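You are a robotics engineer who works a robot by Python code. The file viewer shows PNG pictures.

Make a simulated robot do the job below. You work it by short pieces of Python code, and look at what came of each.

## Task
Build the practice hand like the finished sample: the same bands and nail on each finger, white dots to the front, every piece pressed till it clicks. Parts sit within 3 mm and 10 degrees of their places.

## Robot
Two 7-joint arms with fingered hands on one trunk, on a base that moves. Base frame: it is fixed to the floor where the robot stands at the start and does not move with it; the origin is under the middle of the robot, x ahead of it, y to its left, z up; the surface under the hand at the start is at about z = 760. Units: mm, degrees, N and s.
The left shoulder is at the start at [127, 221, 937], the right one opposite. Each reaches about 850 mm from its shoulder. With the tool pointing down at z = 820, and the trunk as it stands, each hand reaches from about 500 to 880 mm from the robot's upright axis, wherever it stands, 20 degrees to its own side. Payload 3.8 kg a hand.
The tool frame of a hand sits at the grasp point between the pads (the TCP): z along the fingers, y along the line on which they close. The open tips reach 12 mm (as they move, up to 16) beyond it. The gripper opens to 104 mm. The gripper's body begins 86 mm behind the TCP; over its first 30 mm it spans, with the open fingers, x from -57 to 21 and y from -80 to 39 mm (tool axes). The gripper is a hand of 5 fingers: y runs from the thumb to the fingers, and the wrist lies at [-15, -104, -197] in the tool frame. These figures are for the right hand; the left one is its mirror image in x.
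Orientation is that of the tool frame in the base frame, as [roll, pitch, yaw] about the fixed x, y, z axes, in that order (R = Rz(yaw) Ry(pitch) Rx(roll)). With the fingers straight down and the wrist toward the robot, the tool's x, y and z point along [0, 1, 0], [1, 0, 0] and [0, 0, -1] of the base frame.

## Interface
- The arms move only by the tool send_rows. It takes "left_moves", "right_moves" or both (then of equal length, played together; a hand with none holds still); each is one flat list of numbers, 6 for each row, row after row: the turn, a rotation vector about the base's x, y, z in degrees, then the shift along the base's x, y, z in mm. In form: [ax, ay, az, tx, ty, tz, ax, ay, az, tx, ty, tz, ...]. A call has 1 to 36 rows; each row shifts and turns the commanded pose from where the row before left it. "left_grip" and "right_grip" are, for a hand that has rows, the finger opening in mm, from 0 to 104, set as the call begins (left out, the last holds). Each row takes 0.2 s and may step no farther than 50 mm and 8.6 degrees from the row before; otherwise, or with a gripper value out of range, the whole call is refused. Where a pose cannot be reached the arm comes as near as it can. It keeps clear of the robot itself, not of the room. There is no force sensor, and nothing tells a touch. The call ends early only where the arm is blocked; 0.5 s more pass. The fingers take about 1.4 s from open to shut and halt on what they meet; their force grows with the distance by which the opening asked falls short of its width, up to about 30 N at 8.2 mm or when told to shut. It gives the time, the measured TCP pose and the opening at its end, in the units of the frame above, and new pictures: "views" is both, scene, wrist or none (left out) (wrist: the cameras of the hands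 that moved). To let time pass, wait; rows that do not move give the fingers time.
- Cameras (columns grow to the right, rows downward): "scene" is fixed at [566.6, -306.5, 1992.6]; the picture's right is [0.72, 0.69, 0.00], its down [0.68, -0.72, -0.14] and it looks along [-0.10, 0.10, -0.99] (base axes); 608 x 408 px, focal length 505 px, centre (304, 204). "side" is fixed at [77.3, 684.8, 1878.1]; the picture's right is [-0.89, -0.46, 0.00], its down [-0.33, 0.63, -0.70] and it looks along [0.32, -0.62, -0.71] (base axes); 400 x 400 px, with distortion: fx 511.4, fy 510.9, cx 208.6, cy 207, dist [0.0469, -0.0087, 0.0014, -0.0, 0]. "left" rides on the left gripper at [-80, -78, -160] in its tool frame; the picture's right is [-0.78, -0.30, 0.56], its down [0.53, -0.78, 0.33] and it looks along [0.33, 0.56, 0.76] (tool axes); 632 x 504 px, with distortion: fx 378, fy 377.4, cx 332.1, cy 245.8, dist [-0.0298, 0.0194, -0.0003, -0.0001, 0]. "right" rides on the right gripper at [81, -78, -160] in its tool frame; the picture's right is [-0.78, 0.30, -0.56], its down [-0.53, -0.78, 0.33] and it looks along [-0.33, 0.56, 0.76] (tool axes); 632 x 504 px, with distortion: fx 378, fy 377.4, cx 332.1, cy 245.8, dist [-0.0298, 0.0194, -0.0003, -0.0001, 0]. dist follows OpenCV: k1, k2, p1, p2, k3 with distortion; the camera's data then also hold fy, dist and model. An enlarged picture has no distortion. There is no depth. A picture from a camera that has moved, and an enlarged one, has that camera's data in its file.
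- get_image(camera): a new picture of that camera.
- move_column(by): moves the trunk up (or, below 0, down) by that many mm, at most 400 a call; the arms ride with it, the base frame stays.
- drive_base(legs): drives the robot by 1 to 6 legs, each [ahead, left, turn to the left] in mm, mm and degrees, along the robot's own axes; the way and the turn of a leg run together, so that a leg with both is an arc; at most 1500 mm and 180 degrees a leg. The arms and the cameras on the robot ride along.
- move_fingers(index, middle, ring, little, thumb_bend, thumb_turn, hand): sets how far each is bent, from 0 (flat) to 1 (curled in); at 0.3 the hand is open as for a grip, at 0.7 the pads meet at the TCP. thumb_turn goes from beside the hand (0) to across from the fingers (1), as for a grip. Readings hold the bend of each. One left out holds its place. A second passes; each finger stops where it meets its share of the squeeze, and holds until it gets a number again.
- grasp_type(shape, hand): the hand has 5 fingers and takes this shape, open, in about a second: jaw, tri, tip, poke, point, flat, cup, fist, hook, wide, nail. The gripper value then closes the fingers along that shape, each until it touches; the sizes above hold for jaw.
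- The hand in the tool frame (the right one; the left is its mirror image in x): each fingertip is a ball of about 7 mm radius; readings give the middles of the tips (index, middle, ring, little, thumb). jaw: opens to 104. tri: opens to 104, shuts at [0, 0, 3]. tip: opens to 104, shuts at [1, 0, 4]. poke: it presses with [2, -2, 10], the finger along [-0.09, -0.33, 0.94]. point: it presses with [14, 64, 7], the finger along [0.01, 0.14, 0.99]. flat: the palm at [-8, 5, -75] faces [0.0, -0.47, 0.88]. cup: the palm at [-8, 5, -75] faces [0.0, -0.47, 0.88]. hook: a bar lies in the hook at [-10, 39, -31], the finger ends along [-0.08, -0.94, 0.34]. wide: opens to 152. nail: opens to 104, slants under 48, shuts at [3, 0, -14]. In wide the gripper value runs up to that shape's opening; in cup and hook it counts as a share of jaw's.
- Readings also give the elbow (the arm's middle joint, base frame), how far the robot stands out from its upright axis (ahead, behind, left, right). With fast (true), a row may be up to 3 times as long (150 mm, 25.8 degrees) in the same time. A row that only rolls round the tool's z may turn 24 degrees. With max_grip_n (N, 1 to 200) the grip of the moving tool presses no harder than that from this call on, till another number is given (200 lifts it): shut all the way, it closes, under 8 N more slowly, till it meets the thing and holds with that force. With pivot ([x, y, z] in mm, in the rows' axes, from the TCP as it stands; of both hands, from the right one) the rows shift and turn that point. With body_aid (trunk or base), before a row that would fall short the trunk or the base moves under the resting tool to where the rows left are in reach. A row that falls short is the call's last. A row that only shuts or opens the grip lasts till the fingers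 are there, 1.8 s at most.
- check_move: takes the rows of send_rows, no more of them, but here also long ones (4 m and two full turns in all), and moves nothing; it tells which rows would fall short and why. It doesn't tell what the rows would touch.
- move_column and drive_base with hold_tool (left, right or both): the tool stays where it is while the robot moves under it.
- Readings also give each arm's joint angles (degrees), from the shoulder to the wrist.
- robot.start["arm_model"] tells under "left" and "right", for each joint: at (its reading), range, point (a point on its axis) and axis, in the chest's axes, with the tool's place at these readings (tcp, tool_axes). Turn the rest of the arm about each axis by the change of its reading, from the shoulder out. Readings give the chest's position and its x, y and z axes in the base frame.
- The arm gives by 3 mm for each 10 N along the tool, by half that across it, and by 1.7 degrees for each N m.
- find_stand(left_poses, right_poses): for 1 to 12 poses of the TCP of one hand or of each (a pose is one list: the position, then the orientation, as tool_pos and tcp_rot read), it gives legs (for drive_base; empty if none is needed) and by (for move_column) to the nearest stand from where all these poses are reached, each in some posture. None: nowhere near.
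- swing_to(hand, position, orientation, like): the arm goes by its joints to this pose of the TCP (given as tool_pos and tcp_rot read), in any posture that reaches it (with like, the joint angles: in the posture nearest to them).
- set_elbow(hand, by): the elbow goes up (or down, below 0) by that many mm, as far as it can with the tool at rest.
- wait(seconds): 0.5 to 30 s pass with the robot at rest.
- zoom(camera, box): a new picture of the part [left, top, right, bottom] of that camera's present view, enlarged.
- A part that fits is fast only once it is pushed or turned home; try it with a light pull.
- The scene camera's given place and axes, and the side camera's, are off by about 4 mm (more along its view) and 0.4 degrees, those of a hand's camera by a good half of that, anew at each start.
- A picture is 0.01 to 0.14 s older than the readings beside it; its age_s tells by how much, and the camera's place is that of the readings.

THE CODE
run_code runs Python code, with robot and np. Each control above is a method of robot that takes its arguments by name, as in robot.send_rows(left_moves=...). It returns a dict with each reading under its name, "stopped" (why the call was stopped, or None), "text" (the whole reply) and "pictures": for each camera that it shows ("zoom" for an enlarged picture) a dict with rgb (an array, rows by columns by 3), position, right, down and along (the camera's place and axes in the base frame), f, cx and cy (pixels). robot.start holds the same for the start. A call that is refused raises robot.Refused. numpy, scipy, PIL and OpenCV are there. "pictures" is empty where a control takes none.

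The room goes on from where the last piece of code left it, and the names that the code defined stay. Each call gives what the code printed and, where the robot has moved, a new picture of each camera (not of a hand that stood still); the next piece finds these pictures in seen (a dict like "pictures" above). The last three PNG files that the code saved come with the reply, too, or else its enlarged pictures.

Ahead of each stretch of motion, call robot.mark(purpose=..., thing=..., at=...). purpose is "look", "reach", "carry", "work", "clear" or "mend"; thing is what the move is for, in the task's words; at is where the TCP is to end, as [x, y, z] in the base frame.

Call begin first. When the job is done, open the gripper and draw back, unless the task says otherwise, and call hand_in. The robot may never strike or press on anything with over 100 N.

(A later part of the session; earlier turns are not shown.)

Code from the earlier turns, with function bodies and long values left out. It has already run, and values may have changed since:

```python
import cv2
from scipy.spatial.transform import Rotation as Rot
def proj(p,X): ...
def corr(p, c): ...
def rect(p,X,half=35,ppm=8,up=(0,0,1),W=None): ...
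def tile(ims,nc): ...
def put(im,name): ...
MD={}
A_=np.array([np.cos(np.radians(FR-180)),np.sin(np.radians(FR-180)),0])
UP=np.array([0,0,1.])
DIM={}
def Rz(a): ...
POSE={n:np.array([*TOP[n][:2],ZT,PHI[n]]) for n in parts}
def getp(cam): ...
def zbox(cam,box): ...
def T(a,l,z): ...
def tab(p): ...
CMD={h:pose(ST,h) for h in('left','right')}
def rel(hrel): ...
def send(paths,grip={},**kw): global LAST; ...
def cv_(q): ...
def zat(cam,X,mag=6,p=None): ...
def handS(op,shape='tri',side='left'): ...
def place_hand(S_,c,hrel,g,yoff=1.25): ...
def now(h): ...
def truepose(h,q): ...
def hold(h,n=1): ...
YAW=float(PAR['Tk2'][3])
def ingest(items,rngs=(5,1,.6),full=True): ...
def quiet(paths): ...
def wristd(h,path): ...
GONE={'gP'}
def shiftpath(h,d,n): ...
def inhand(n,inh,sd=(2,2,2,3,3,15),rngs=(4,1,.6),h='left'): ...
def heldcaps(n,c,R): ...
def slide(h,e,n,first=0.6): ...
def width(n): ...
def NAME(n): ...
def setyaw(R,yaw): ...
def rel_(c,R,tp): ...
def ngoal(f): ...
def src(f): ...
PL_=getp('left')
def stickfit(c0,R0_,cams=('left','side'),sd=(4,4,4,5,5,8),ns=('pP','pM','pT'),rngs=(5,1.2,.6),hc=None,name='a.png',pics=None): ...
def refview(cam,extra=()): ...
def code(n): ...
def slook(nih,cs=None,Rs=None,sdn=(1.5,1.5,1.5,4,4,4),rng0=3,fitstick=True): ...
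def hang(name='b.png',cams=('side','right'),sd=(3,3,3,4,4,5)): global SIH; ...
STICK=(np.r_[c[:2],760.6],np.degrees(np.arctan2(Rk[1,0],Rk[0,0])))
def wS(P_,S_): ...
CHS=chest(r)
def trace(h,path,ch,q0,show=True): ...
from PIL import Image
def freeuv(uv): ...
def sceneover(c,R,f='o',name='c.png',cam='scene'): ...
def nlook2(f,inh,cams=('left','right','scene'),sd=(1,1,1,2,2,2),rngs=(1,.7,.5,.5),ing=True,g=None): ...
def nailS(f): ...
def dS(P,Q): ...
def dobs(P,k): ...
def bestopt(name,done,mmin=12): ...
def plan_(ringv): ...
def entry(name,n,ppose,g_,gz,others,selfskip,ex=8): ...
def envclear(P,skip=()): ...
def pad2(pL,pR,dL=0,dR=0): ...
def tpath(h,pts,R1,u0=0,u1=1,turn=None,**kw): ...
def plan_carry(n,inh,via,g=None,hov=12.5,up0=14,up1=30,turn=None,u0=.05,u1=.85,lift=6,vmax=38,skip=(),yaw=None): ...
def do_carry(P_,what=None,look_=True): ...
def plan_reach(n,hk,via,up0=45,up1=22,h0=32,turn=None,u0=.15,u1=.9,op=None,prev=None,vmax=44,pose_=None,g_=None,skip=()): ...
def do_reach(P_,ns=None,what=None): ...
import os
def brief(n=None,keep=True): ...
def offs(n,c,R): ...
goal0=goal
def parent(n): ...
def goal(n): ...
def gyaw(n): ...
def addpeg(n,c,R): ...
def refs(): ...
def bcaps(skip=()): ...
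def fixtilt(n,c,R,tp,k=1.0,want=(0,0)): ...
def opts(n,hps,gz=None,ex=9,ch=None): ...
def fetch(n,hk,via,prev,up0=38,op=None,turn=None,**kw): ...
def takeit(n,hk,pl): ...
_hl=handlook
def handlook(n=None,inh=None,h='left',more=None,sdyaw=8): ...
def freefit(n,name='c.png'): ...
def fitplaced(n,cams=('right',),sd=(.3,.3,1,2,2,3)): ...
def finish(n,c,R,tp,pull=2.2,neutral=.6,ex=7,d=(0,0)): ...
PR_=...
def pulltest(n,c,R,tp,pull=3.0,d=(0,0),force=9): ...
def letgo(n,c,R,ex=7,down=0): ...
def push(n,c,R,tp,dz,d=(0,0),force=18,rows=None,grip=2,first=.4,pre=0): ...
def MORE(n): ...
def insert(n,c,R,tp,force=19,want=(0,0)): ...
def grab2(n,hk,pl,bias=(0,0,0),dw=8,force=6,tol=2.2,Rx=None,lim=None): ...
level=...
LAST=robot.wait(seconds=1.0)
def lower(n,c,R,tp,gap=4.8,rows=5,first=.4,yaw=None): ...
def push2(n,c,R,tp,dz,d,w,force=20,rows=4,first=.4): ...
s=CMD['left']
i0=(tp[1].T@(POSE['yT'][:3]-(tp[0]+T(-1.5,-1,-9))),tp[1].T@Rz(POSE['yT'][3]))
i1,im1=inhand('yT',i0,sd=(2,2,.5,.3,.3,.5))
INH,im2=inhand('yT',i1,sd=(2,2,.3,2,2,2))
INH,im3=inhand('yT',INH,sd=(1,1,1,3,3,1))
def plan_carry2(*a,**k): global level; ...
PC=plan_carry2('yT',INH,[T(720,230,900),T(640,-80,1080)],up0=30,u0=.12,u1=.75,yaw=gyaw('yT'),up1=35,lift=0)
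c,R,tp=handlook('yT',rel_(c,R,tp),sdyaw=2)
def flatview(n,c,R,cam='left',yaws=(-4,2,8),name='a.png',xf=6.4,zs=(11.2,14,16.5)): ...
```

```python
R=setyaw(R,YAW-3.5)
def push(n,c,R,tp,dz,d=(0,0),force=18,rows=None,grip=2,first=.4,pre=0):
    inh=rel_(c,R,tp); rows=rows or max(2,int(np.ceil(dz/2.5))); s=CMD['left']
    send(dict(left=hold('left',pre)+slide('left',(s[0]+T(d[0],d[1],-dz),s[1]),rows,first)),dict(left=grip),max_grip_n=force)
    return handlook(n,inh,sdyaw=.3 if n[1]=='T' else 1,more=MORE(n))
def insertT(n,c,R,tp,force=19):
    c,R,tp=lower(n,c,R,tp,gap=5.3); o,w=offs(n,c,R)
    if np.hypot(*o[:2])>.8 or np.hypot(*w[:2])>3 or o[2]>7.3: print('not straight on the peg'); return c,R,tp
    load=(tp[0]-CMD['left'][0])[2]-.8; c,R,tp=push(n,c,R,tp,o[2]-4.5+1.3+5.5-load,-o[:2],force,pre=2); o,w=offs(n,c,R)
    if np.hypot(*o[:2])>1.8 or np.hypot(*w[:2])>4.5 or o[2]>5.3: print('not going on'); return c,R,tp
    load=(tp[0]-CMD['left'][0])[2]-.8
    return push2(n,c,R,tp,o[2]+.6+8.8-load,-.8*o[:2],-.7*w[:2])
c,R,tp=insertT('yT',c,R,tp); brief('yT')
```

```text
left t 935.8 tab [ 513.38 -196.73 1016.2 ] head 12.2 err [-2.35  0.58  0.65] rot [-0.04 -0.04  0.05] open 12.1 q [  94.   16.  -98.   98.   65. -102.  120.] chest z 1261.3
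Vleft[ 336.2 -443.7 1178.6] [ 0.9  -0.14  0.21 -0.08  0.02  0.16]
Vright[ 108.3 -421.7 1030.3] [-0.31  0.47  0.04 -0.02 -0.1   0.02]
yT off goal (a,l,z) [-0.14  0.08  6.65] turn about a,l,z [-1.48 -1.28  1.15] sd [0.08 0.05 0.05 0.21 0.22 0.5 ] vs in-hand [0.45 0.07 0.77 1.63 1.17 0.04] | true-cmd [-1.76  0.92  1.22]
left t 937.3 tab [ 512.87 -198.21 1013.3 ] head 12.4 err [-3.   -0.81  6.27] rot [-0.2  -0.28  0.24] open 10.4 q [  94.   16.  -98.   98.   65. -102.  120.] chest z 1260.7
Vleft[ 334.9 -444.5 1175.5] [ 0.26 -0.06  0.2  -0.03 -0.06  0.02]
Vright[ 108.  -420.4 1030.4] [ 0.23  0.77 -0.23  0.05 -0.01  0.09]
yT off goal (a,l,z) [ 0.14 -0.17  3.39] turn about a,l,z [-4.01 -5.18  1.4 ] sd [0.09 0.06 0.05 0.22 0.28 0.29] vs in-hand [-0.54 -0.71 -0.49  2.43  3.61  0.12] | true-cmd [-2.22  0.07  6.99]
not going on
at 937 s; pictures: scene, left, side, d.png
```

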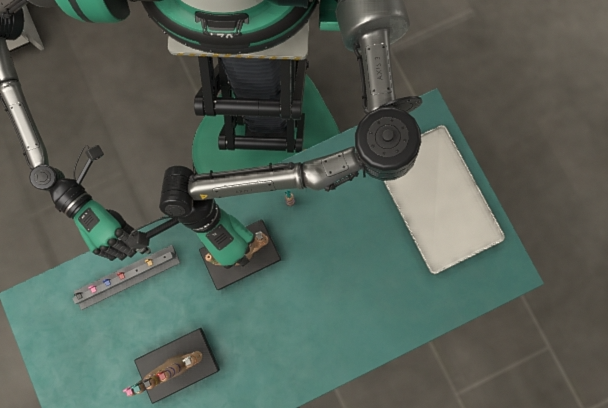

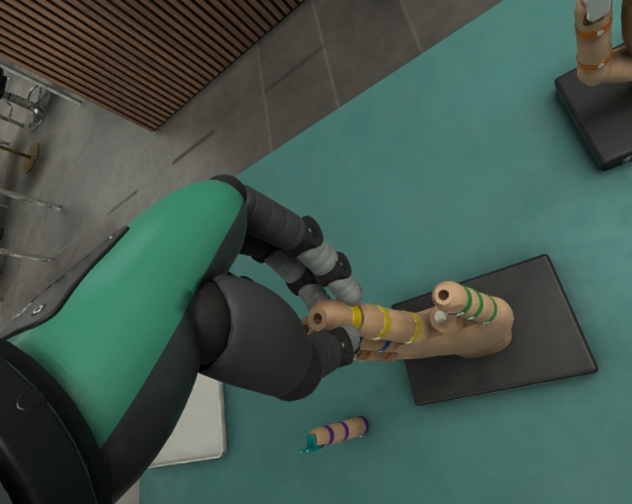

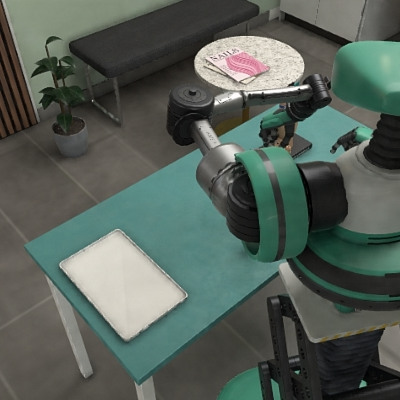

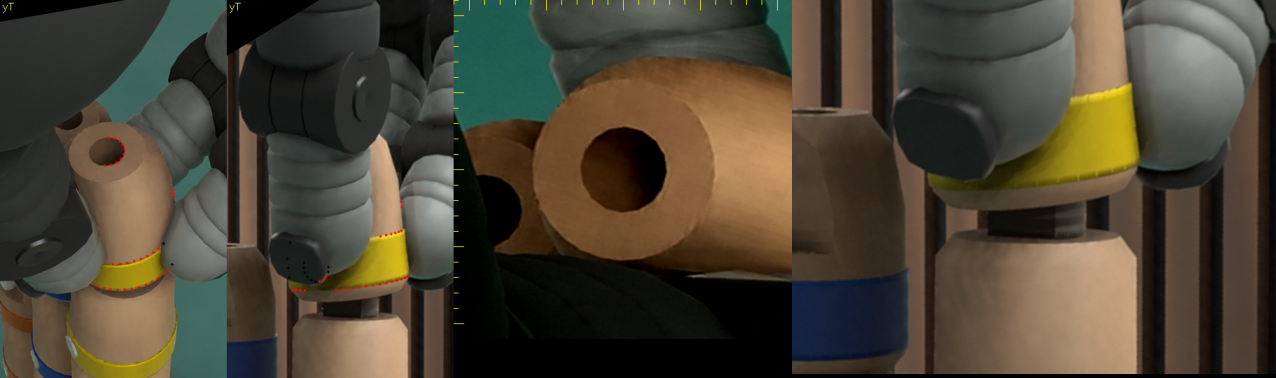

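```python
c,R,tp=push2('yT',c,R,tp,3.0,(0,0),(3.6,4.6),first=.8); brief('yT')
```

```text
left t 938.3 tab [ 515.34 -197.38 1009.4 ] head 13.0 err [-1.24  0.56  5.47] rot [-0.18 -0.16  0.29] open 10.2 q [  93.   14.  -97.   92.   69. -102.  115.] chest z 1260.6
Vleft[ 343.9 -460.1 1169.4] [-0.17 -0.05  1.68 -0.09 -0.05  0.06]
Vright[ 108.  -420.5 1030.5] [ 0.22  0.68 -0.21  0.04 -0.01  0.08]
yT off goal (a,l,z) [-0.19  0.02 -0.3 ] turn about a,l,z [-1.5  -0.65  1.73] sd [0.12 0.1  0.06 0.32 0.35 0.47] vs in-hand [ 0.24  0.39 -0.34  1.13  0.18  0.18] | true-cmd [-1.96  0.4   6.62]
at 938 s; pictures: scene, left, side, d.png
```

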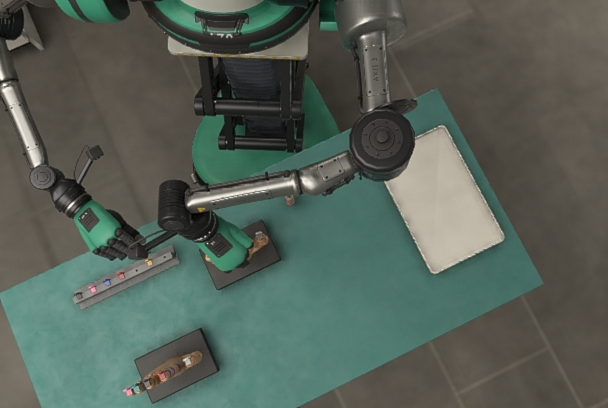

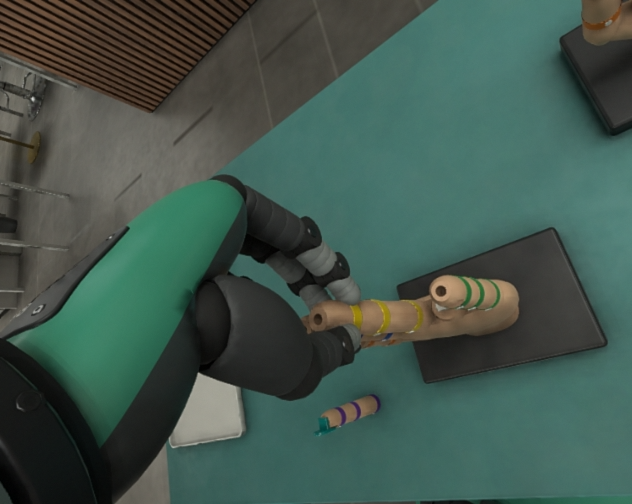

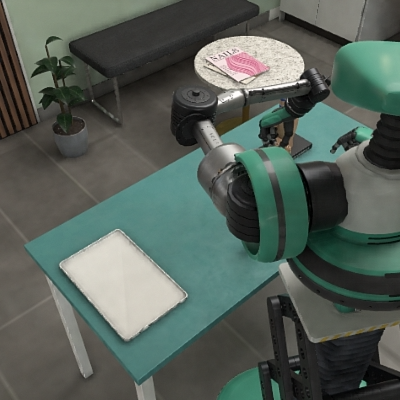

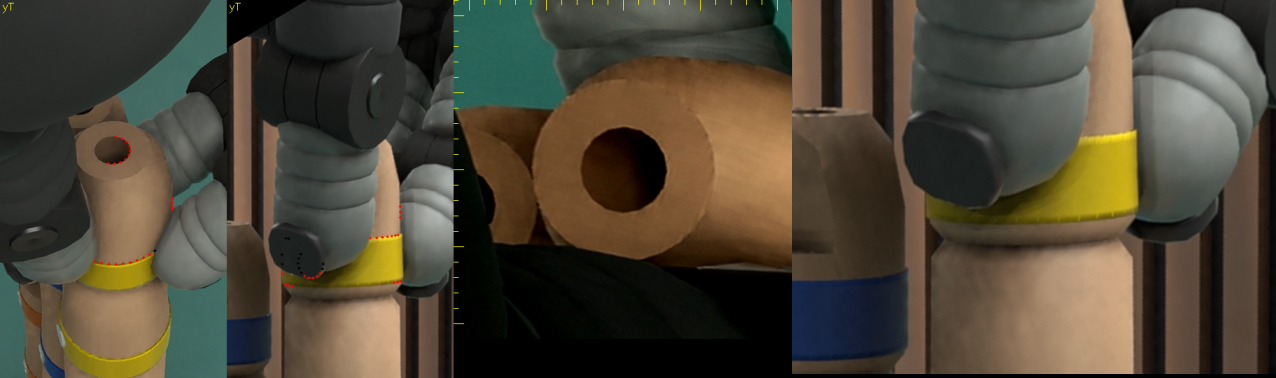

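```python
c,R,tp=push2('yT',c,R,tp,2.7,(0,0),(1.3,.5),rows=2,first=1)
c,R,tp=pulltest('yT',c,R,tp,pull=3.2); brief('yT')
```

```text
left t 939.0 tab [ 515.32 -197.61 1008.9 ] head 12.9 err [-1.34  0.54  7.72] rot [-0.27 -0.11  0.03] open 10.3 q [  93.   13.  -97.   91.   69. -103.  114.] chest z 1260.7
Vright[ 107.8 -420.  1030.6] [ 0.31  0.67 -0.29  0.04 -0.01  0.09]
Vleft[ 344.  -461.8 1165.7] [ 0.76 -1.08  0.04  0.04  0.03 -0.03]
yT off goal (a,l,z) [-0.33 -0.01 -0.42] turn about a,l,z [-0.75 -0.19  1.46] sd [0.12 0.11 0.06 0.34 0.37 0.5 ] vs in-hand [0.1  0.11 0.5  0.53 0.07 0.09] | true-cmd [-1.99  0.39  8.72]
left t 940.2 tab [ 513.63 -197.39 1011.9 ] head 12.8 err [-3.03  0.76 -1.2 ] rot [-0.13  0.22 -0.13] open 10.1 q [  93.   13.  -96.   91.   70. -104.  114.] chest z 1260.2
Vleft[ 345.3 -462.6 1167.2] [ 0.8   0.07 -0.36 -0.09  0.01  0.05]
Vright[ 108.3 -421.  1029.3] [ 0.93 -0.24  0.21 -0.02 -0.01  0.05]
yT off goal (a,l,z) [-0.5  -0.3  -0.28] turn about a,l,z [ 0.01 -0.04  0.84] sd [0.14 0.08 0.05 0.29 0.37 0.52] vs in-hand [-0.38  0.96 -0.38 -0.54  0.14 -0.48] | true-cmd [-2.2   0.83 -1.25]
at 940 s; pictures: scene, side, d.png
```

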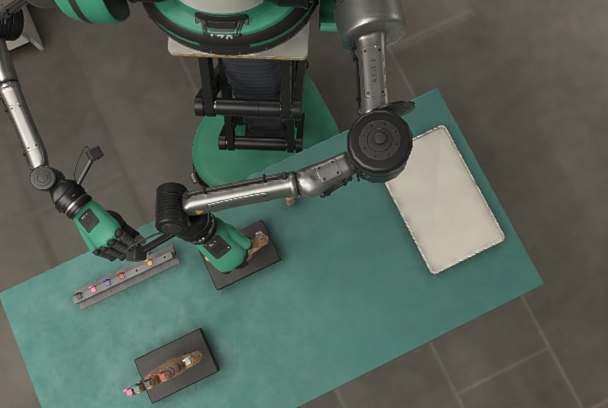

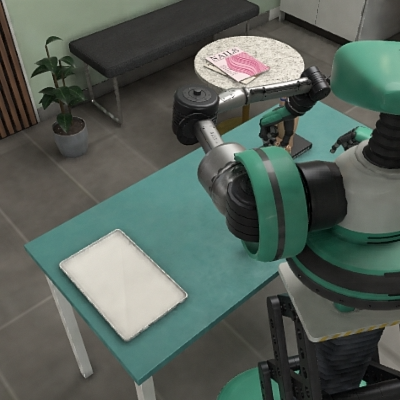

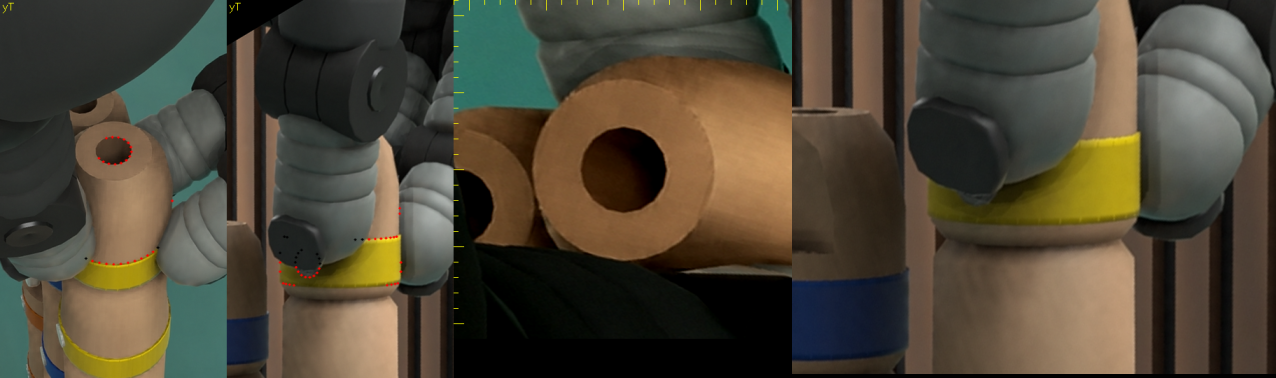

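```python
send(dict(left=shiftpath('left',T(.2,.1,-1.2),1))); letgo('yT',c,R,ex=6); os.remove('d.png') if os.path.exists('d.png') else 0
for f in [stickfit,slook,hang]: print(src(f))
ZT=(goal0('pT')-goal0('pP'))[2]; print(ZT)
def ringhand(hp,e,gz=6.3):
    """tool in the purple finger's frame (origin: its foot, axes of the base frame at the goal)"""
    R=Rot.from_rotvec(np.radians(e)*A_).as_matrix()@rel(hp); return UP*(ZT+gz)-R@[0.1,.6,3.6],R
SK=('pP','pM','pT','stick')
for e in(0,6,12):
    print(e,[(hp,'%.1f %s'%envclear(wS((goal0('pP')+ringhand(hp,e)[0],ringhand(hp,e)[1]),np.r_[handS(width('pT')),handS(width('pT')+7)]),SK)) for hp in range(-40,11,10)])
```

```text
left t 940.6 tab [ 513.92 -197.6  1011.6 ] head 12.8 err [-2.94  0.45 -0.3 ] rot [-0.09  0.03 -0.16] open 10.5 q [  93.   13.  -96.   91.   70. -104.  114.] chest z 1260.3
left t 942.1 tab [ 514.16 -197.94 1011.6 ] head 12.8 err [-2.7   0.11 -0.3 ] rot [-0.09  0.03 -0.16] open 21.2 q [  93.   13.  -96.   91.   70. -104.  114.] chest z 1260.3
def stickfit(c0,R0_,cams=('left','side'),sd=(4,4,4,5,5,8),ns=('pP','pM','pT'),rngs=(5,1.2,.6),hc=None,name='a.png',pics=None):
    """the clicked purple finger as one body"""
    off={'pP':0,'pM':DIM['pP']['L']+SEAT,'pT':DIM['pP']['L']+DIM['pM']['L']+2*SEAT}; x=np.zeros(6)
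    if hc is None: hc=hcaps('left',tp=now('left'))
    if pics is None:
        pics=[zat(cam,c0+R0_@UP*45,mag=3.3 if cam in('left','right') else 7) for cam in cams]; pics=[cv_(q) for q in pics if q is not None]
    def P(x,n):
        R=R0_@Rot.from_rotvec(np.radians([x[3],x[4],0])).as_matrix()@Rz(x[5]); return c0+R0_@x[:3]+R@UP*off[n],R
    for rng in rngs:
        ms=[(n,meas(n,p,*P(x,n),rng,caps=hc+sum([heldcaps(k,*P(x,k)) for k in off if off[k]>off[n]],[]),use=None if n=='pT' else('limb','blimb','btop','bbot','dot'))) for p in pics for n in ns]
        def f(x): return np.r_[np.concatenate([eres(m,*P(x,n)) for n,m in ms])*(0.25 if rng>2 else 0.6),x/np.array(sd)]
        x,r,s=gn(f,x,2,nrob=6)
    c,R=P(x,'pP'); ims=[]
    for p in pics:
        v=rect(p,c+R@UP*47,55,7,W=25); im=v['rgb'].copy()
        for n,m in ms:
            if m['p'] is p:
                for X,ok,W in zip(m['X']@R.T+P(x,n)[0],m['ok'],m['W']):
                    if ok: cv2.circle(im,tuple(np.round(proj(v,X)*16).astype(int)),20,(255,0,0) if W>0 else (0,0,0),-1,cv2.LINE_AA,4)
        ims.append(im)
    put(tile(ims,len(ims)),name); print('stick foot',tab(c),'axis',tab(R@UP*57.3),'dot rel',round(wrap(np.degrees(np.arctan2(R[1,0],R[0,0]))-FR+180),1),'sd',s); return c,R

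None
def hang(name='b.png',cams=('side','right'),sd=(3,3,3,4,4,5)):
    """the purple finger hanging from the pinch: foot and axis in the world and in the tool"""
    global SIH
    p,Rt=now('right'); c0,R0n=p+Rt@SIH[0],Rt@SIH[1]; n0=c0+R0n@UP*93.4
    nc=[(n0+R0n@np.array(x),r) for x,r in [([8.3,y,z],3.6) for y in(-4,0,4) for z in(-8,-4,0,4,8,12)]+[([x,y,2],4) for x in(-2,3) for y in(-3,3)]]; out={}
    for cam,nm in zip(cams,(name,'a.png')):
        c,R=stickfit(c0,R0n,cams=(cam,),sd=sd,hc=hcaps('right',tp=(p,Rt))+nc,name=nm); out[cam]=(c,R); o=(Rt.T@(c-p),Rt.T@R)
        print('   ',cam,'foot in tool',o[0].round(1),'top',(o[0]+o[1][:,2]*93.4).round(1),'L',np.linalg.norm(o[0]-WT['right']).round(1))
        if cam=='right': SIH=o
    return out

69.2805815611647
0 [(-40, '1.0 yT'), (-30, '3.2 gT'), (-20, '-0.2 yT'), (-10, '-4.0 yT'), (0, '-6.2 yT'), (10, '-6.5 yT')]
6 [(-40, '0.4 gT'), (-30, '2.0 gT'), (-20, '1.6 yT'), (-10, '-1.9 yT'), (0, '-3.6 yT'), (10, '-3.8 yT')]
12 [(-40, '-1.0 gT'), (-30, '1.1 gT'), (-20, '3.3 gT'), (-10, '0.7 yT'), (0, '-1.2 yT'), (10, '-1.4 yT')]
at 942 s; pictures: scene, left, side
```

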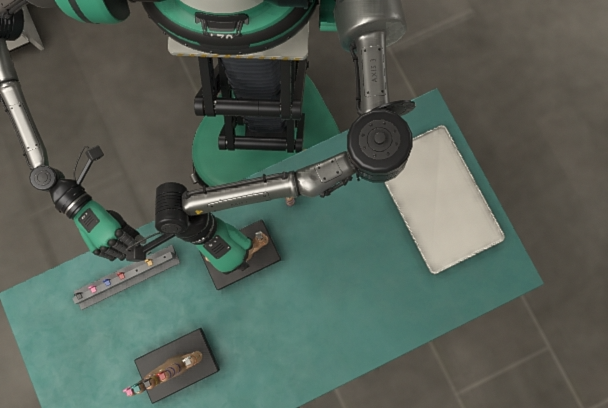

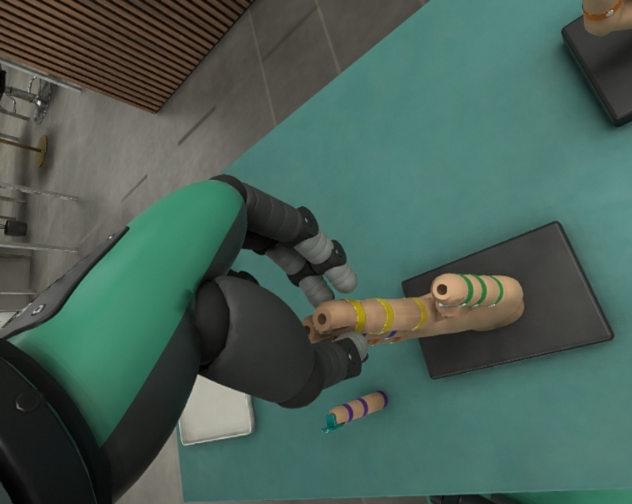

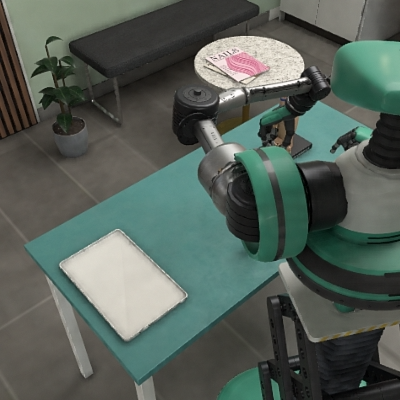

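```python
import time
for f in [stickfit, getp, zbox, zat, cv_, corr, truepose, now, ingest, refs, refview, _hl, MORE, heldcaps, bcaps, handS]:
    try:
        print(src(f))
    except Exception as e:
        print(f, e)
ims=[robot.get_image(camera=c)['pictures'][c]['rgb'] for c in('scene','side','left','right')]
put(tile(ims,2),'a.png')
```

```text
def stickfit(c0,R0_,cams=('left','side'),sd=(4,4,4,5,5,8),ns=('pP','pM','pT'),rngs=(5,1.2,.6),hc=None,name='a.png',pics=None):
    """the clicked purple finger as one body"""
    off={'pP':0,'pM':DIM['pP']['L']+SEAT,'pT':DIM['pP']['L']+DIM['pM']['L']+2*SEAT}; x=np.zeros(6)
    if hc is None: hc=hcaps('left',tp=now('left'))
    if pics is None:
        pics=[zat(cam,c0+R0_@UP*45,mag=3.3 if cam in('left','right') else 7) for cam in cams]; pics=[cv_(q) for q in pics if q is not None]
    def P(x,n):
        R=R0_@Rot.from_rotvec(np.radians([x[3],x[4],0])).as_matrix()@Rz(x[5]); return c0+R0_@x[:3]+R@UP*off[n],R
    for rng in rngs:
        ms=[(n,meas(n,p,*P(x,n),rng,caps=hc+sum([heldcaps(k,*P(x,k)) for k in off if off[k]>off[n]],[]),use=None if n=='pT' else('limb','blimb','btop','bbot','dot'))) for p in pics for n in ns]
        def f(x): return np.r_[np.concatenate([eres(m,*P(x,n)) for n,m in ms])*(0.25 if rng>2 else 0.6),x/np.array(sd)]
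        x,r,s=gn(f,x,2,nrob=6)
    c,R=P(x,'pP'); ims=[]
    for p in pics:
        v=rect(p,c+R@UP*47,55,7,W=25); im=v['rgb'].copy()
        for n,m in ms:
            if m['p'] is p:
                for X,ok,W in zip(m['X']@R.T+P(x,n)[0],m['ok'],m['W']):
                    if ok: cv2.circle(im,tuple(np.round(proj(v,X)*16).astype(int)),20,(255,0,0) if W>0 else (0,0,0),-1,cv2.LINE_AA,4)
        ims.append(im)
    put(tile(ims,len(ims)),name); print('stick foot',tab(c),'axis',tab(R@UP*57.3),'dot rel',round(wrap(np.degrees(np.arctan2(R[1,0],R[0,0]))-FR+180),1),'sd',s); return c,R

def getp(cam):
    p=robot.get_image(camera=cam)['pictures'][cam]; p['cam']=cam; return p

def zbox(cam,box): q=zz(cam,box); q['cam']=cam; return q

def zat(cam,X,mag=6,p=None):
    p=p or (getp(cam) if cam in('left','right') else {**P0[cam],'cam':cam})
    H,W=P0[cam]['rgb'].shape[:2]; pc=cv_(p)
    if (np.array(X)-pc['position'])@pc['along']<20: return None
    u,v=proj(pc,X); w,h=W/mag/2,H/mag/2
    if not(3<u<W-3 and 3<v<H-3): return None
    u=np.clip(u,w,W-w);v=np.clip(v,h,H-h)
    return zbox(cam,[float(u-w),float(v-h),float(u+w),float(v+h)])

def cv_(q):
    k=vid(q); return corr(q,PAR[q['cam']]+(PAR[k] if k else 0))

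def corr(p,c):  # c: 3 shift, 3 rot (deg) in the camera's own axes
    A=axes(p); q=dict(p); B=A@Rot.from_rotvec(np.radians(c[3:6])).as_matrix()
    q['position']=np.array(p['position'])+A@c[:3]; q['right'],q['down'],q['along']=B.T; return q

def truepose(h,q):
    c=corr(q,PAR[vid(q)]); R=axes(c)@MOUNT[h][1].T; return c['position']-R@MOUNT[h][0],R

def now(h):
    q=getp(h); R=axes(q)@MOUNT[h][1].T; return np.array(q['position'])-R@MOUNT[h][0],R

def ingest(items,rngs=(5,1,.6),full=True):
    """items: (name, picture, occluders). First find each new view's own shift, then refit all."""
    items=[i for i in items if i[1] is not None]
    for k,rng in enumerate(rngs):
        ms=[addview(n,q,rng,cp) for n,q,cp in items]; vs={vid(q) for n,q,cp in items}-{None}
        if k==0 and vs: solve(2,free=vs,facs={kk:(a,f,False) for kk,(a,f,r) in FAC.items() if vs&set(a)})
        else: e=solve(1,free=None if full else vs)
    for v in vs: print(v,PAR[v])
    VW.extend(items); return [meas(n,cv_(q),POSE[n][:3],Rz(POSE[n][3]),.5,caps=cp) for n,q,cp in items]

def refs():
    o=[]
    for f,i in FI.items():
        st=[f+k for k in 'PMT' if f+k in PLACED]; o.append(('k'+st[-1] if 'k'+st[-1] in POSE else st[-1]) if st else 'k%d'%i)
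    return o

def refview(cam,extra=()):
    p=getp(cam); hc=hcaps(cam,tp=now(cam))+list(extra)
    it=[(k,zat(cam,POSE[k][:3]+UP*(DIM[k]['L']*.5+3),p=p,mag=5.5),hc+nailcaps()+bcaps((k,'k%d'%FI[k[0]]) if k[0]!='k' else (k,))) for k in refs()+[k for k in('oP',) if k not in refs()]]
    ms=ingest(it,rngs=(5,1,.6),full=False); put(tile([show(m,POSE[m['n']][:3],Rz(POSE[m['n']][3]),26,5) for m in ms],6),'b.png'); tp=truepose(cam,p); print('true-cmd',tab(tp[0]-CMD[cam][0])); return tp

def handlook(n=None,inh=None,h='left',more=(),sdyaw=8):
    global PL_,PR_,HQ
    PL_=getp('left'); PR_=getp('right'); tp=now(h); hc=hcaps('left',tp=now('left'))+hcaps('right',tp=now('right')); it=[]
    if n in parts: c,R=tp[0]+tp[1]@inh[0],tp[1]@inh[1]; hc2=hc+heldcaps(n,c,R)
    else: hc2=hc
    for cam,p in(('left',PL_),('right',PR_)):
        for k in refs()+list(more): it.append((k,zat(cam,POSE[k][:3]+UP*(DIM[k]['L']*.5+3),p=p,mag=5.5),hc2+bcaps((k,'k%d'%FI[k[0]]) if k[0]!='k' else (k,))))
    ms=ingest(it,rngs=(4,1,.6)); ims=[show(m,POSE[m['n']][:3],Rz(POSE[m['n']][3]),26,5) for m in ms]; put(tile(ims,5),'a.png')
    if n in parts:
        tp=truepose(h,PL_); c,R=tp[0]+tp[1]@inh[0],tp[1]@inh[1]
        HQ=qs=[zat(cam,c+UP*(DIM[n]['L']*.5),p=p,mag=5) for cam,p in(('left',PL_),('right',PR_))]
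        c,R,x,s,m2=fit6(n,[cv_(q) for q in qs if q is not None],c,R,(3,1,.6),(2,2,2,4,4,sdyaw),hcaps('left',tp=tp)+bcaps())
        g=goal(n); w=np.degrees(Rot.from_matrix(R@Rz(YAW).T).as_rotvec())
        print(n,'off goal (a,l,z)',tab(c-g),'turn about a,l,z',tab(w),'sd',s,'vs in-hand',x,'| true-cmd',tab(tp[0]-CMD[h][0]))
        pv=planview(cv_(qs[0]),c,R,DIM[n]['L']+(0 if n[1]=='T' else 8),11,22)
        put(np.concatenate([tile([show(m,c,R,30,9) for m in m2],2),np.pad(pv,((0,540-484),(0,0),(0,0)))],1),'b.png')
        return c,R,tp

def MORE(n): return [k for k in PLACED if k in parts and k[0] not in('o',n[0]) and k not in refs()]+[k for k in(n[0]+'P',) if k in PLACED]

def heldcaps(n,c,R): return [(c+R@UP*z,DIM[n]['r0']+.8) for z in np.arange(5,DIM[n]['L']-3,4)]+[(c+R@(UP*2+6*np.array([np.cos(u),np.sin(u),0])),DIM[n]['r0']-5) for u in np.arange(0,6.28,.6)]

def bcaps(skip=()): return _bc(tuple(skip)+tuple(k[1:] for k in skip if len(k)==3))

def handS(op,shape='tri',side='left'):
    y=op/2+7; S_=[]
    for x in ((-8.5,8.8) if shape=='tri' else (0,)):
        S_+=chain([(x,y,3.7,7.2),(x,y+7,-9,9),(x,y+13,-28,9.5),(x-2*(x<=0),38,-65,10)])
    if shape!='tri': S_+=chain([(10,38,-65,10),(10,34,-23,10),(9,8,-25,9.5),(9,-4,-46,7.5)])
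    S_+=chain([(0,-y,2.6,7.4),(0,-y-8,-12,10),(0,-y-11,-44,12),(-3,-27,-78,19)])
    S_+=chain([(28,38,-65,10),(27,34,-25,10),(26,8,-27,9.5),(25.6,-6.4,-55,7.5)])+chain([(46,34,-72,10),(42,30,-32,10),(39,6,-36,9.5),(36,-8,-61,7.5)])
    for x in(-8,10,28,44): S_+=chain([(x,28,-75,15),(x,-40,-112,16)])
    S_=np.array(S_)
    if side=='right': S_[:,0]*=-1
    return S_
at 942 s; pictures: a.png
```

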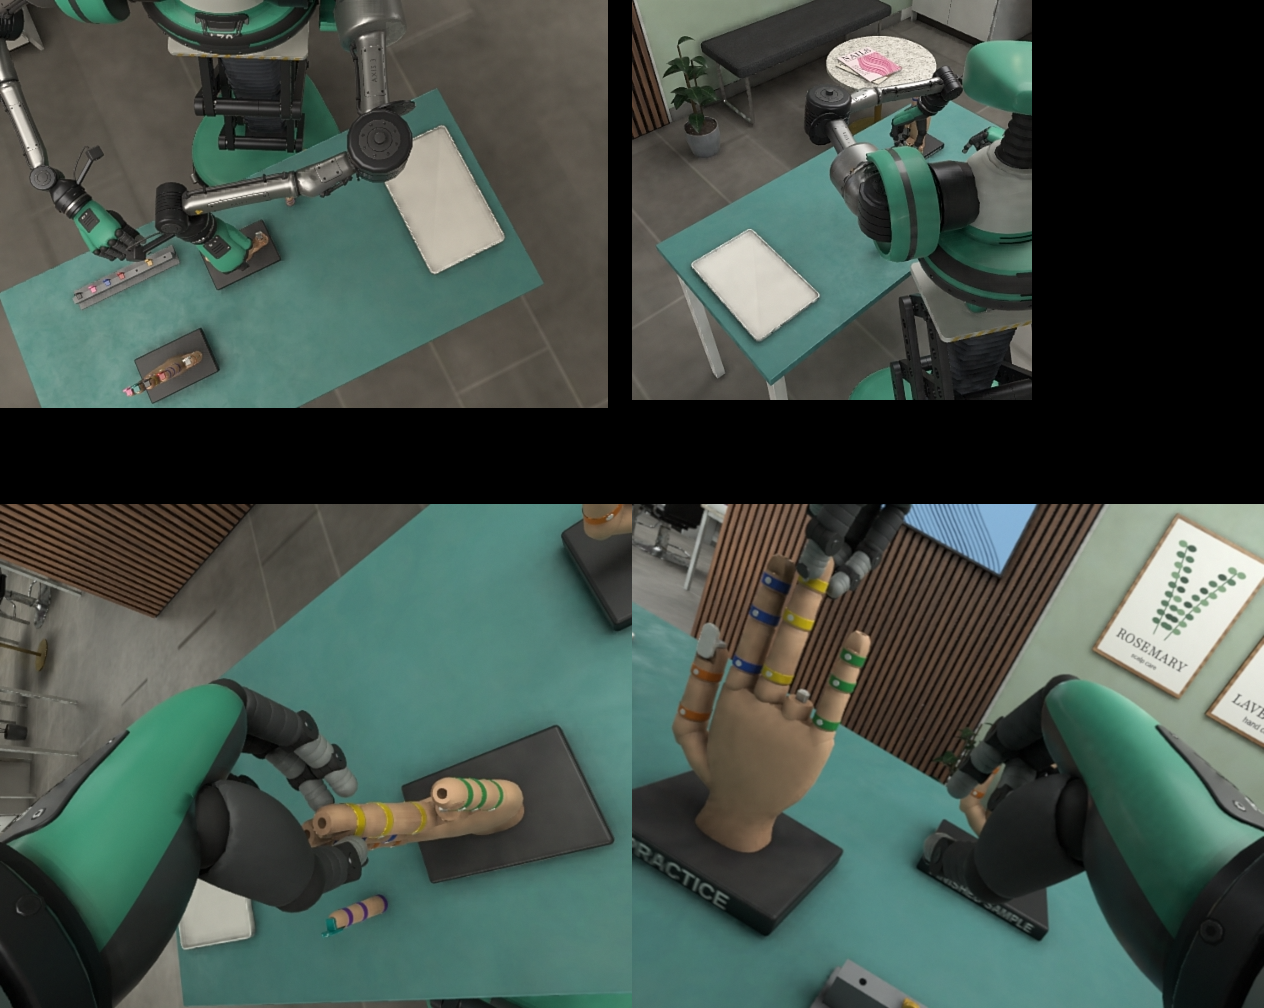

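```python
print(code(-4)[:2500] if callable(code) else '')
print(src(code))
c0=STICK[0]; R0s=Rz(STICK[1])
cs,Rs_=stickfit(c0,R0s,cams=('left','scene','side'))
```

```text
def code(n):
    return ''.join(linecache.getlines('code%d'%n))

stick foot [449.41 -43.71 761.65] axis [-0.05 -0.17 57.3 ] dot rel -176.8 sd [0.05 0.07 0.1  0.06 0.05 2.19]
at 942 s; pictures: a.png
```

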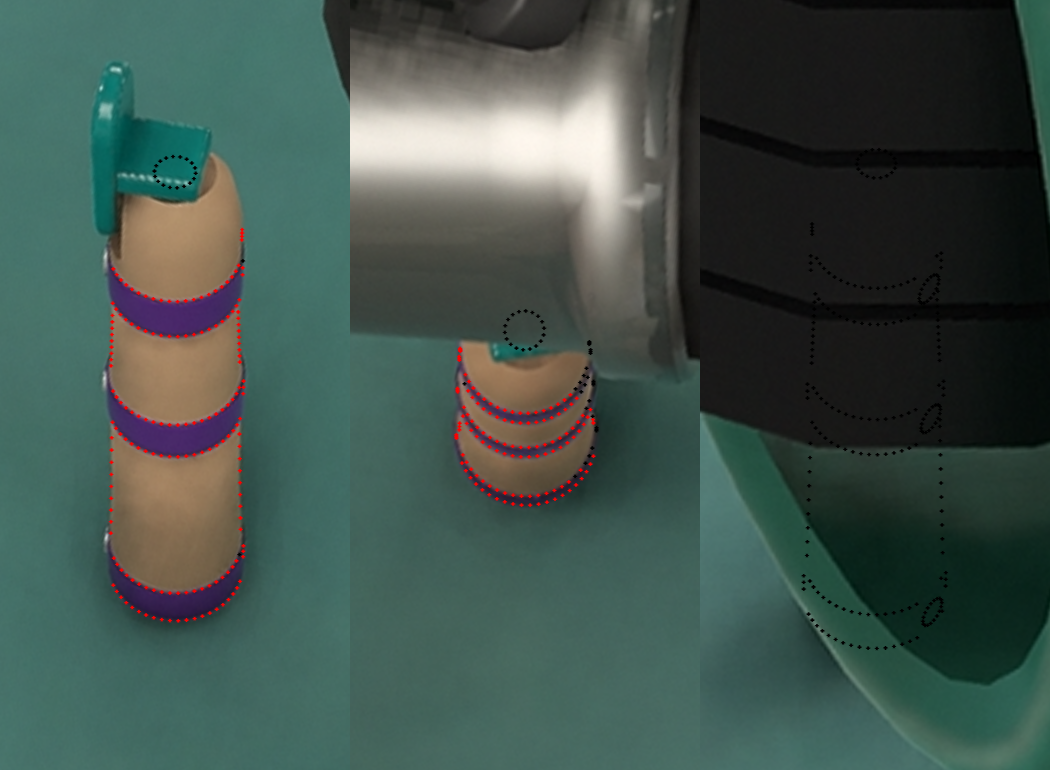

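```python
import linecache
def nailon(c,R):   # teal nail spheres for a unit with foot c, axes R (x = dot side)
    o=c+R@UP*((ngoal('p')-goal0('pP'))[2])
    return np.array([[*(o+R@np.array(x)),r] for x,r in [([8.3,y,z],1.6) for y in(-5,-2.5,0,2.5,5) for z in(-8,-4,0,4,8,12,14.6)]+[([x,y,2],2.3) for x in(-2,3) for y in(-3,3)]])
print(tab(goal0('pP')), tab(ngoal('p')), width('pT'))
for gz in(6.3,7.5):
  for e in(0,4,8,12):
    o=[]
    for hp in range(-35,-9,5):
        p,R=ringhand(hp,e,gz); W1=wS((goal0('pP')+p,R),handS(width('pT'))); W2=wS((goal0('pP')+p,R),handS(width('pT')+7))
        o.append('%d: %.1f %s n%.1f'%(hp,*envclear(np.r_[W1,W2],SK),dS(W1,nailon(goal0('pP'),Rz(YAW)))))
    print(gz,e,o)
```

```text
[ 513.32 -220.87  920.22] [ 513.32 -220.87 1013.81] 13.942867938327346
6.3 0 ['-35: 2.5 gT n-1.3', '-30: 3.2 gT n-1.4', '-25: 1.8 yT n-1.2', '-20: -0.2 yT n-1.0', '-15: -2.2 yT n-0.6', '-10: -4.0 yT n-0.3']
6.3 4 ['-35: 1.7 gT n-1.8', '-30: 2.4 gT n-1.8', '-25: 2.9 yT n-1.5', '-20: 0.9 yT n-1.1', '-15: -1.0 yT n-0.6', '-10: -2.7 yT n-0.3']
6.3 8 ['-35: 0.8 gT n-2.3', '-30: 1.7 gT n-2.1', '-25: 2.7 gT n-1.8', '-20: 2.3 yT n-1.3', '-15: 0.5 yT n-0.7', '-10: -1.1 yT n-0.4']
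6.3 12 ['-35: 0.1 gT n-2.7', '-30: 1.1 gT n-2.4', '-25: 2.2 gT n-1.9', '-20: 3.3 gT n-1.3', '-15: 2.2 yT n-0.8', '-10: 0.7 yT n-0.4']
7.5 0 ['-35: 2.8 yT n-1.7', '-30: 4.2 yT n-1.7', '-25: 2.2 yT n-1.6', '-20: 0.3 yT n-1.3', '-15: -1.6 yT n-0.9', '-10: -3.2 yT n-0.6']
7.5 4 ['-35: 2.7 gT n-2.1', '-30: 3.4 gT n-2.1', '-25: 3.4 yT n-1.8', '-20: 1.5 yT n-1.4', '-15: -0.2 yT n-0.9', '-10: -1.8 yT n-0.6']
7.5 8 ['-35: 1.8 gT n-2.5', '-30: 2.6 gT n-2.3', '-25: 3.5 gT n-2.0', '-20: 3.0 yT n-1.5', '-15: 1.3 yT n-1.0', '-10: -0.1 yT n-0.7']
7.5 12 ['-35: 1.0 gT n-2.9', '-30: 2.0 gT n-2.6', '-25: 3.0 gT n-2.1', '-20: 4.1 gT n-1.6', '-15: 3.0 yT n-1.1', '-10: 1.6 yT n-0.7']
at 942 s; pictures: none, as the robot has not moved
```

```python
HP=-29; GZ=6.6
cs=STICK[0].copy(); print(tab(cs))
ps=np.r_[cs+UP*ZT,STICK[1]]
HK=HP-1
P_=plan_reach('pT',HK,[T(480,-120,1050),T(449,-60,1000)],up0=38,up1=45,h0=42,prev='yT',op=36,pose_=ps,g_=GZ,u0=.12,u1=.7,skip=('stick',))
print(P_['ok'],[tab(p).round().tolist() for p,R in P_['path']])
def stickS(c,R): return np.r_[nailon(c,R),[[*(c+R@UP*z),10.2 if z<60 else 9.2] for z in np.arange(5,88,4)]]
print('to stick',min(dS(wS(x,handS(36)),stickS(cs,Rz(STICK[1]))) for x in P_['path']))
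_,pg,Rg_=place_hand(np.zeros((1,4)),ps,HK,GZ,-.3)
print('down',[round(dS(wS((pg+UP*z,Rg_),handS(36)),stickS(cs,Rz(STICK[1]))),1) for z in range(0,45,5)])
pk,Rk=ringhand(HP,0,GZ); pk=pk+goal0('pP')
full=P_['path']+[(pg,Rg_),(pg+UP*60,Rg_),(pk+T(-50,60,10),Rk),(pk+T(-35,0,12),Rk),(pk,Rk)]
print(quiet(dict(left=full)))
for o in trace('left',full,CHS,LAST['left_joint angles']): print(o)
```

```text
[448.6  -42.89 760.6 ]
hand clearance 9.7 to yM at row 0 of 12; 
hand clearance -1.5 to yT at row 0 of 6; 
rows 12 turn -43 wrist 258.0 479.0 every row is in reach
True [[517.0, -198.0, 1026.0], [517.0, -198.0, 1050.0], [505.0, -172.0, 1056.0], [492.0, -147.0, 1045.0], [482.0, -125.0, 1031.0], [473.0, -104.0, 1014.0], [464.0, -84.0, 993.0], [456.0, -62.0, 963.0], [451.0, -48.0, 935.0], [450.0, -43.0, 910.0], [450.0, -43.0, 892.0], [450.0, -43.0, 881.0]]
to stick 8.079835538197447
down [np.float64(8.1), np.float64(6.6), np.float64(6.1), np.float64(6.2), np.float64(6.1), np.float64(6.1), np.float64(6.1), np.float64(6.4), np.float64(8.2)]
every row is in reach
left fingertips at the last pose, as now bent (base frame): [[404.0, -405.0, 996.0], [417.0, -394.0, 996.0], [415.0, -365.0, 1059.0], [423.0, -356.0, 1065.0], [388.0, -373.0, 997.0]]
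([94.0, 13.0, -96.0, 91.0, 70.0, -104.0, 113.0], [509.0, -93.0, 1268.0])
([97.0, 14.0, -95.0, 91.0, 73.0, -106.0, 112.0], [510.0, -92.0, 1282.0])
([95.0, 20.0, -92.0, 103.0, 70.0, -106.0, 111.0], [531.0, -64.0, 1277.0])
([92.0, 28.0, -91.0, 114.0, 64.0, -104.0, 108.0], [550.0, -33.0, 1260.0])
([92.0, 34.0, -94.0, 123.0, 59.0, -99.0, 106.0], [564.0, -3.0, 1259.0])
([92.0, 40.0, -98.0, 131.0, 53.0, -93.0, 103.0], [573.0, 28.0, 1255.0])
([90.0, 47.0, -103.0, 138.0, 44.0, -87.0, 99.0], [580.0, 62.0, 1248.0])
([87.0, 53.0, -109.0, 142.0, 32.0, -81.0, 97.0], [581.0, 94.0, 1236.0])
([83.0, 55.0, -112.0, 142.0, 25.0, -80.0, 98.0], [580.0, 106.0, 1221.0])
([79.0, 55.0, -113.0, 140.0, 20.0, -78.0, 99.0], [577.0, 110.0, 1206.0])
([75.0, 54.0, -113.0, 138.0, 16.0, -77.0, 99.0], [574.0, 109.0, 1195.0])
([73.0, 54.0, -113.0, 137.0, 15.0, -76.0, 99.0], [573.0, 109.0, 1188.0])
([72.0, 50.0, -119.0, 131.0, 10.0, -73.0, 105.0], [570.0, 92.0, 1178.0])
([77.0, 54.0, -113.0, 139.0, 18.0, -78.0, 99.0], [576.0, 109.0, 1199.0])
([88.0, 34.0, -96.0, 127.0, 45.0, -88.0, 95.0], [562.0, -4.0, 1238.0])
([90.0, 24.0, -97.0, 113.0, 48.0, -85.0, 93.0], [540.0, -51.0, 1247.0])
([89.0, 26.0, -98.0, 109.0, 47.0, -80.0, 89.0], [545.0, -41.0, 1244.0])
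at 942 s; pictures: scene, side
```

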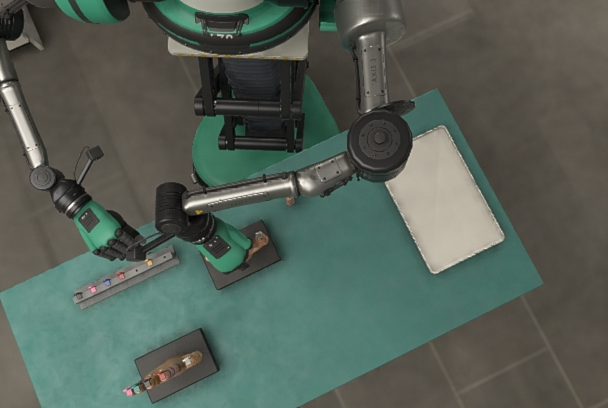

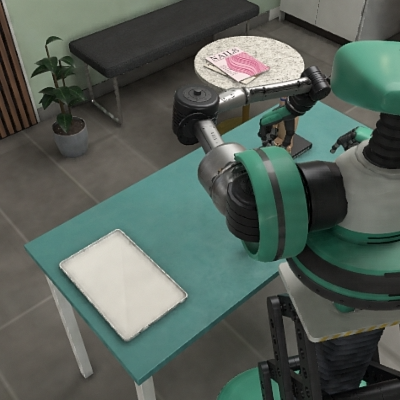

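```python
print(MD['left']['lo'],MD['left']['hi'])
for via,u1 in [([T(520,-120,1045),T(505,-60,940)],.6),([T(505,-130,1040),T(490,-75,930)],.55),([T(470,-150,1040),T(460,-100,930)],.55)]:
    P_=plan_reach('pT',HK,via,up0=36,up1=16,h0=42,prev='yT',op=36,pose_=ps,g_=GZ,u0=.12,u1=u1,skip=('stick',))
    print(P_['ok'],[tab(p).round().tolist() for p,R in P_['path']],'to stick',min(dS(wS(x,handS(36)),stickS(cs,Rz(STICK[1]))) for x in P_['path']))
    print([round(envclear(wS(x,handS(36)),('stick',))[0]) for x in P_['path']], wristd('left',P_['path']).round())
```

```text
[ -66.  -23. -147.    2. -164. -115. -172.] [170. 147. 147. 144. 164. 115. 172.]
hand clearance 9.5 to yM at row 0 of 13; 
hand clearance -1.6 to yT at row 0 of 6; 
rows 13 turn -43 wrist 278.0 479.0 every row is in reach
True [[517.0, -198.0, 1025.0], [517.0, -198.0, 1048.0], [516.0, -177.0, 1052.0], [514.0, -158.0, 1040.0], [512.0, -141.0, 1028.0], [508.0, -126.0, 1014.0], [503.0, -111.0, 997.0], [495.0, -92.0, 975.0], [482.0, -72.0, 947.0], [470.0, -57.0, 923.0], [458.0, -47.0, 905.0], [451.0, -43.0, 891.0], [450.0, -43.0, 881.0]] to stick 8.079835538197447
[9, 20, 24, 24, 17, 18, 24, 33, 34, 43, 53, 59, 59] [479. 478. 445. 410. 379. 350. 324. 299. 287. 280. 278. 280. 286.]
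hand clearance 4.4 to bT at row 5 of 13; 
hand clearance -1.5 to yT at row 0 of 6; 
rows 13 turn -43 wrist 279.0 479.0 every row is in reach
True [[517.0, -198.0, 1026.0], [517.0, -198.0, 1049.0], [513.0, -180.0, 1050.0], [509.0, -164.0, 1039.0], [505.0, -150.0, 1027.0], [501.0, -137.0, 1014.0], [496.0, -123.0, 999.0], [488.0, -103.0, 976.0], [477.0, -81.0, 947.0], [467.0, -63.0, 924.0], [457.0, -50.0, 906.0], [451.0, -43.0, 892.0], [450.0, -43.0, 881.0]] to stick 8.079835538197447
[9, 20, 20, 18, 10, 7, 11, 22, 26, 38, 51, 59, 59] [479. 477. 445. 411. 381. 354. 328. 304. 290. 283. 279. 280. 286.]
hand clearance 1.6 to bT at row 5 of 13; 
hand clearance -1.5 to yT at row 0 of 6; 
rows 13 turn -43 wrist 279.0 479.0 every row is in reach
False [[517.0, -198.0, 1026.0], [517.0, -198.0, 1049.0], [506.0, -184.0, 1050.0], [496.0, -170.0, 1038.0], [489.0, -158.0, 1026.0], [483.0, -147.0, 1013.0], [477.0, -134.0, 997.0], [470.0, -114.0, 974.0], [462.0, -90.0, 946.0], [456.0, -70.0, 923.0], [452.0, -53.0, 905.0], [450.0, -43.0, 892.0], [450.0, -43.0, 881.0]] to stick 8.079835538197447
[9, 20, 14, 6, 5, -3, 2, 15, 24, 35, 49, 59, 59] [479. 477. 445. 411. 381. 353. 327. 303. 290. 283. 279. 280. 286.]
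at 942 s; pictures: scene, side
```

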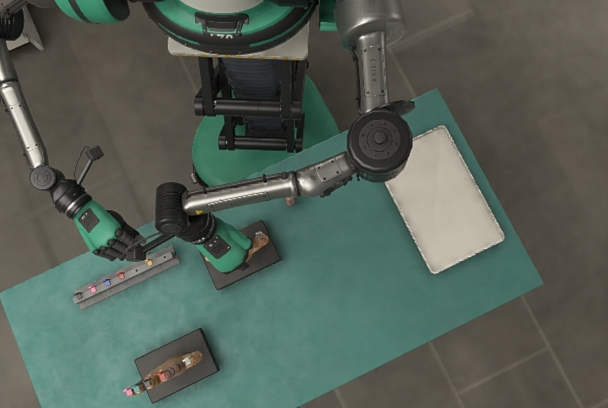

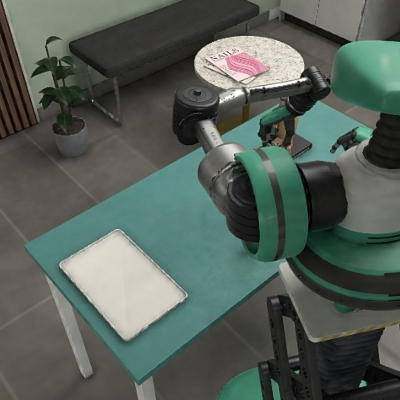

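```python
P_=plan_reach('pT',HK,[T(520,-115,1052),T(505,-60,945)],up0=37,up1=18,h0=42,prev='yT',op=36,pose_=ps,g_=GZ,u0=.12,u1=.6,skip=('stick',))
print([round(envclear(wS(x,handS(36)),('stick',))[0]) for x in P_['path']])
robot.mark(purpose='reach',thing='purple finger with teal nail',at=[float(x) for x in P_['at']])
pl=do_reach(P_,what='purple finger with teal nail')
cs1,Rs1=stickfit(cs,Rz(STICK[1]),cams=('left',),sd=(3,3,.3,.3,.3,8))
freefit('yT')
```

```text
hand clearance 9.6 to yM at row 0 of 13; 
hand clearance -1.5 to yT at row 0 of 6; 
rows 13 turn -43 wrist 276.0 479.0 every row is in reach
[9, 20, 25, 27, 20, 21, 27, 36, 36, 45, 54, 59, 59]
left t 945.2 tab [447.76 -42.58 881.9 ] head -29.9 err [-2.59  0.39  0.42] rot [-0.22  0.01  0.1 ] open 36.6 q [  82.   52. -121.  138.   17.  -75.  104.] chest z 1260.1
stick foot [449.48 -42.94 760.63] axis [-0.16 -0.09 57.3 ] dot rel 176.9 sd [0.11 0.05 0.28 0.05 0.06 0.36]
Vright[ 108.  -420.7 1029.2] [ 0.86 -0.2   0.29 -0.02  0.    0.05]
>> yT off [ 0.07 -0.11 -0.33] turn [0.1  0.23 0.94] sd [0.21 0.14 0.09 0.38 0.56 0.44] top off nominal [ 0.47 -0.15 -0.75]
at 945 s; pictures: scene, left, side, a.png, c.png
```

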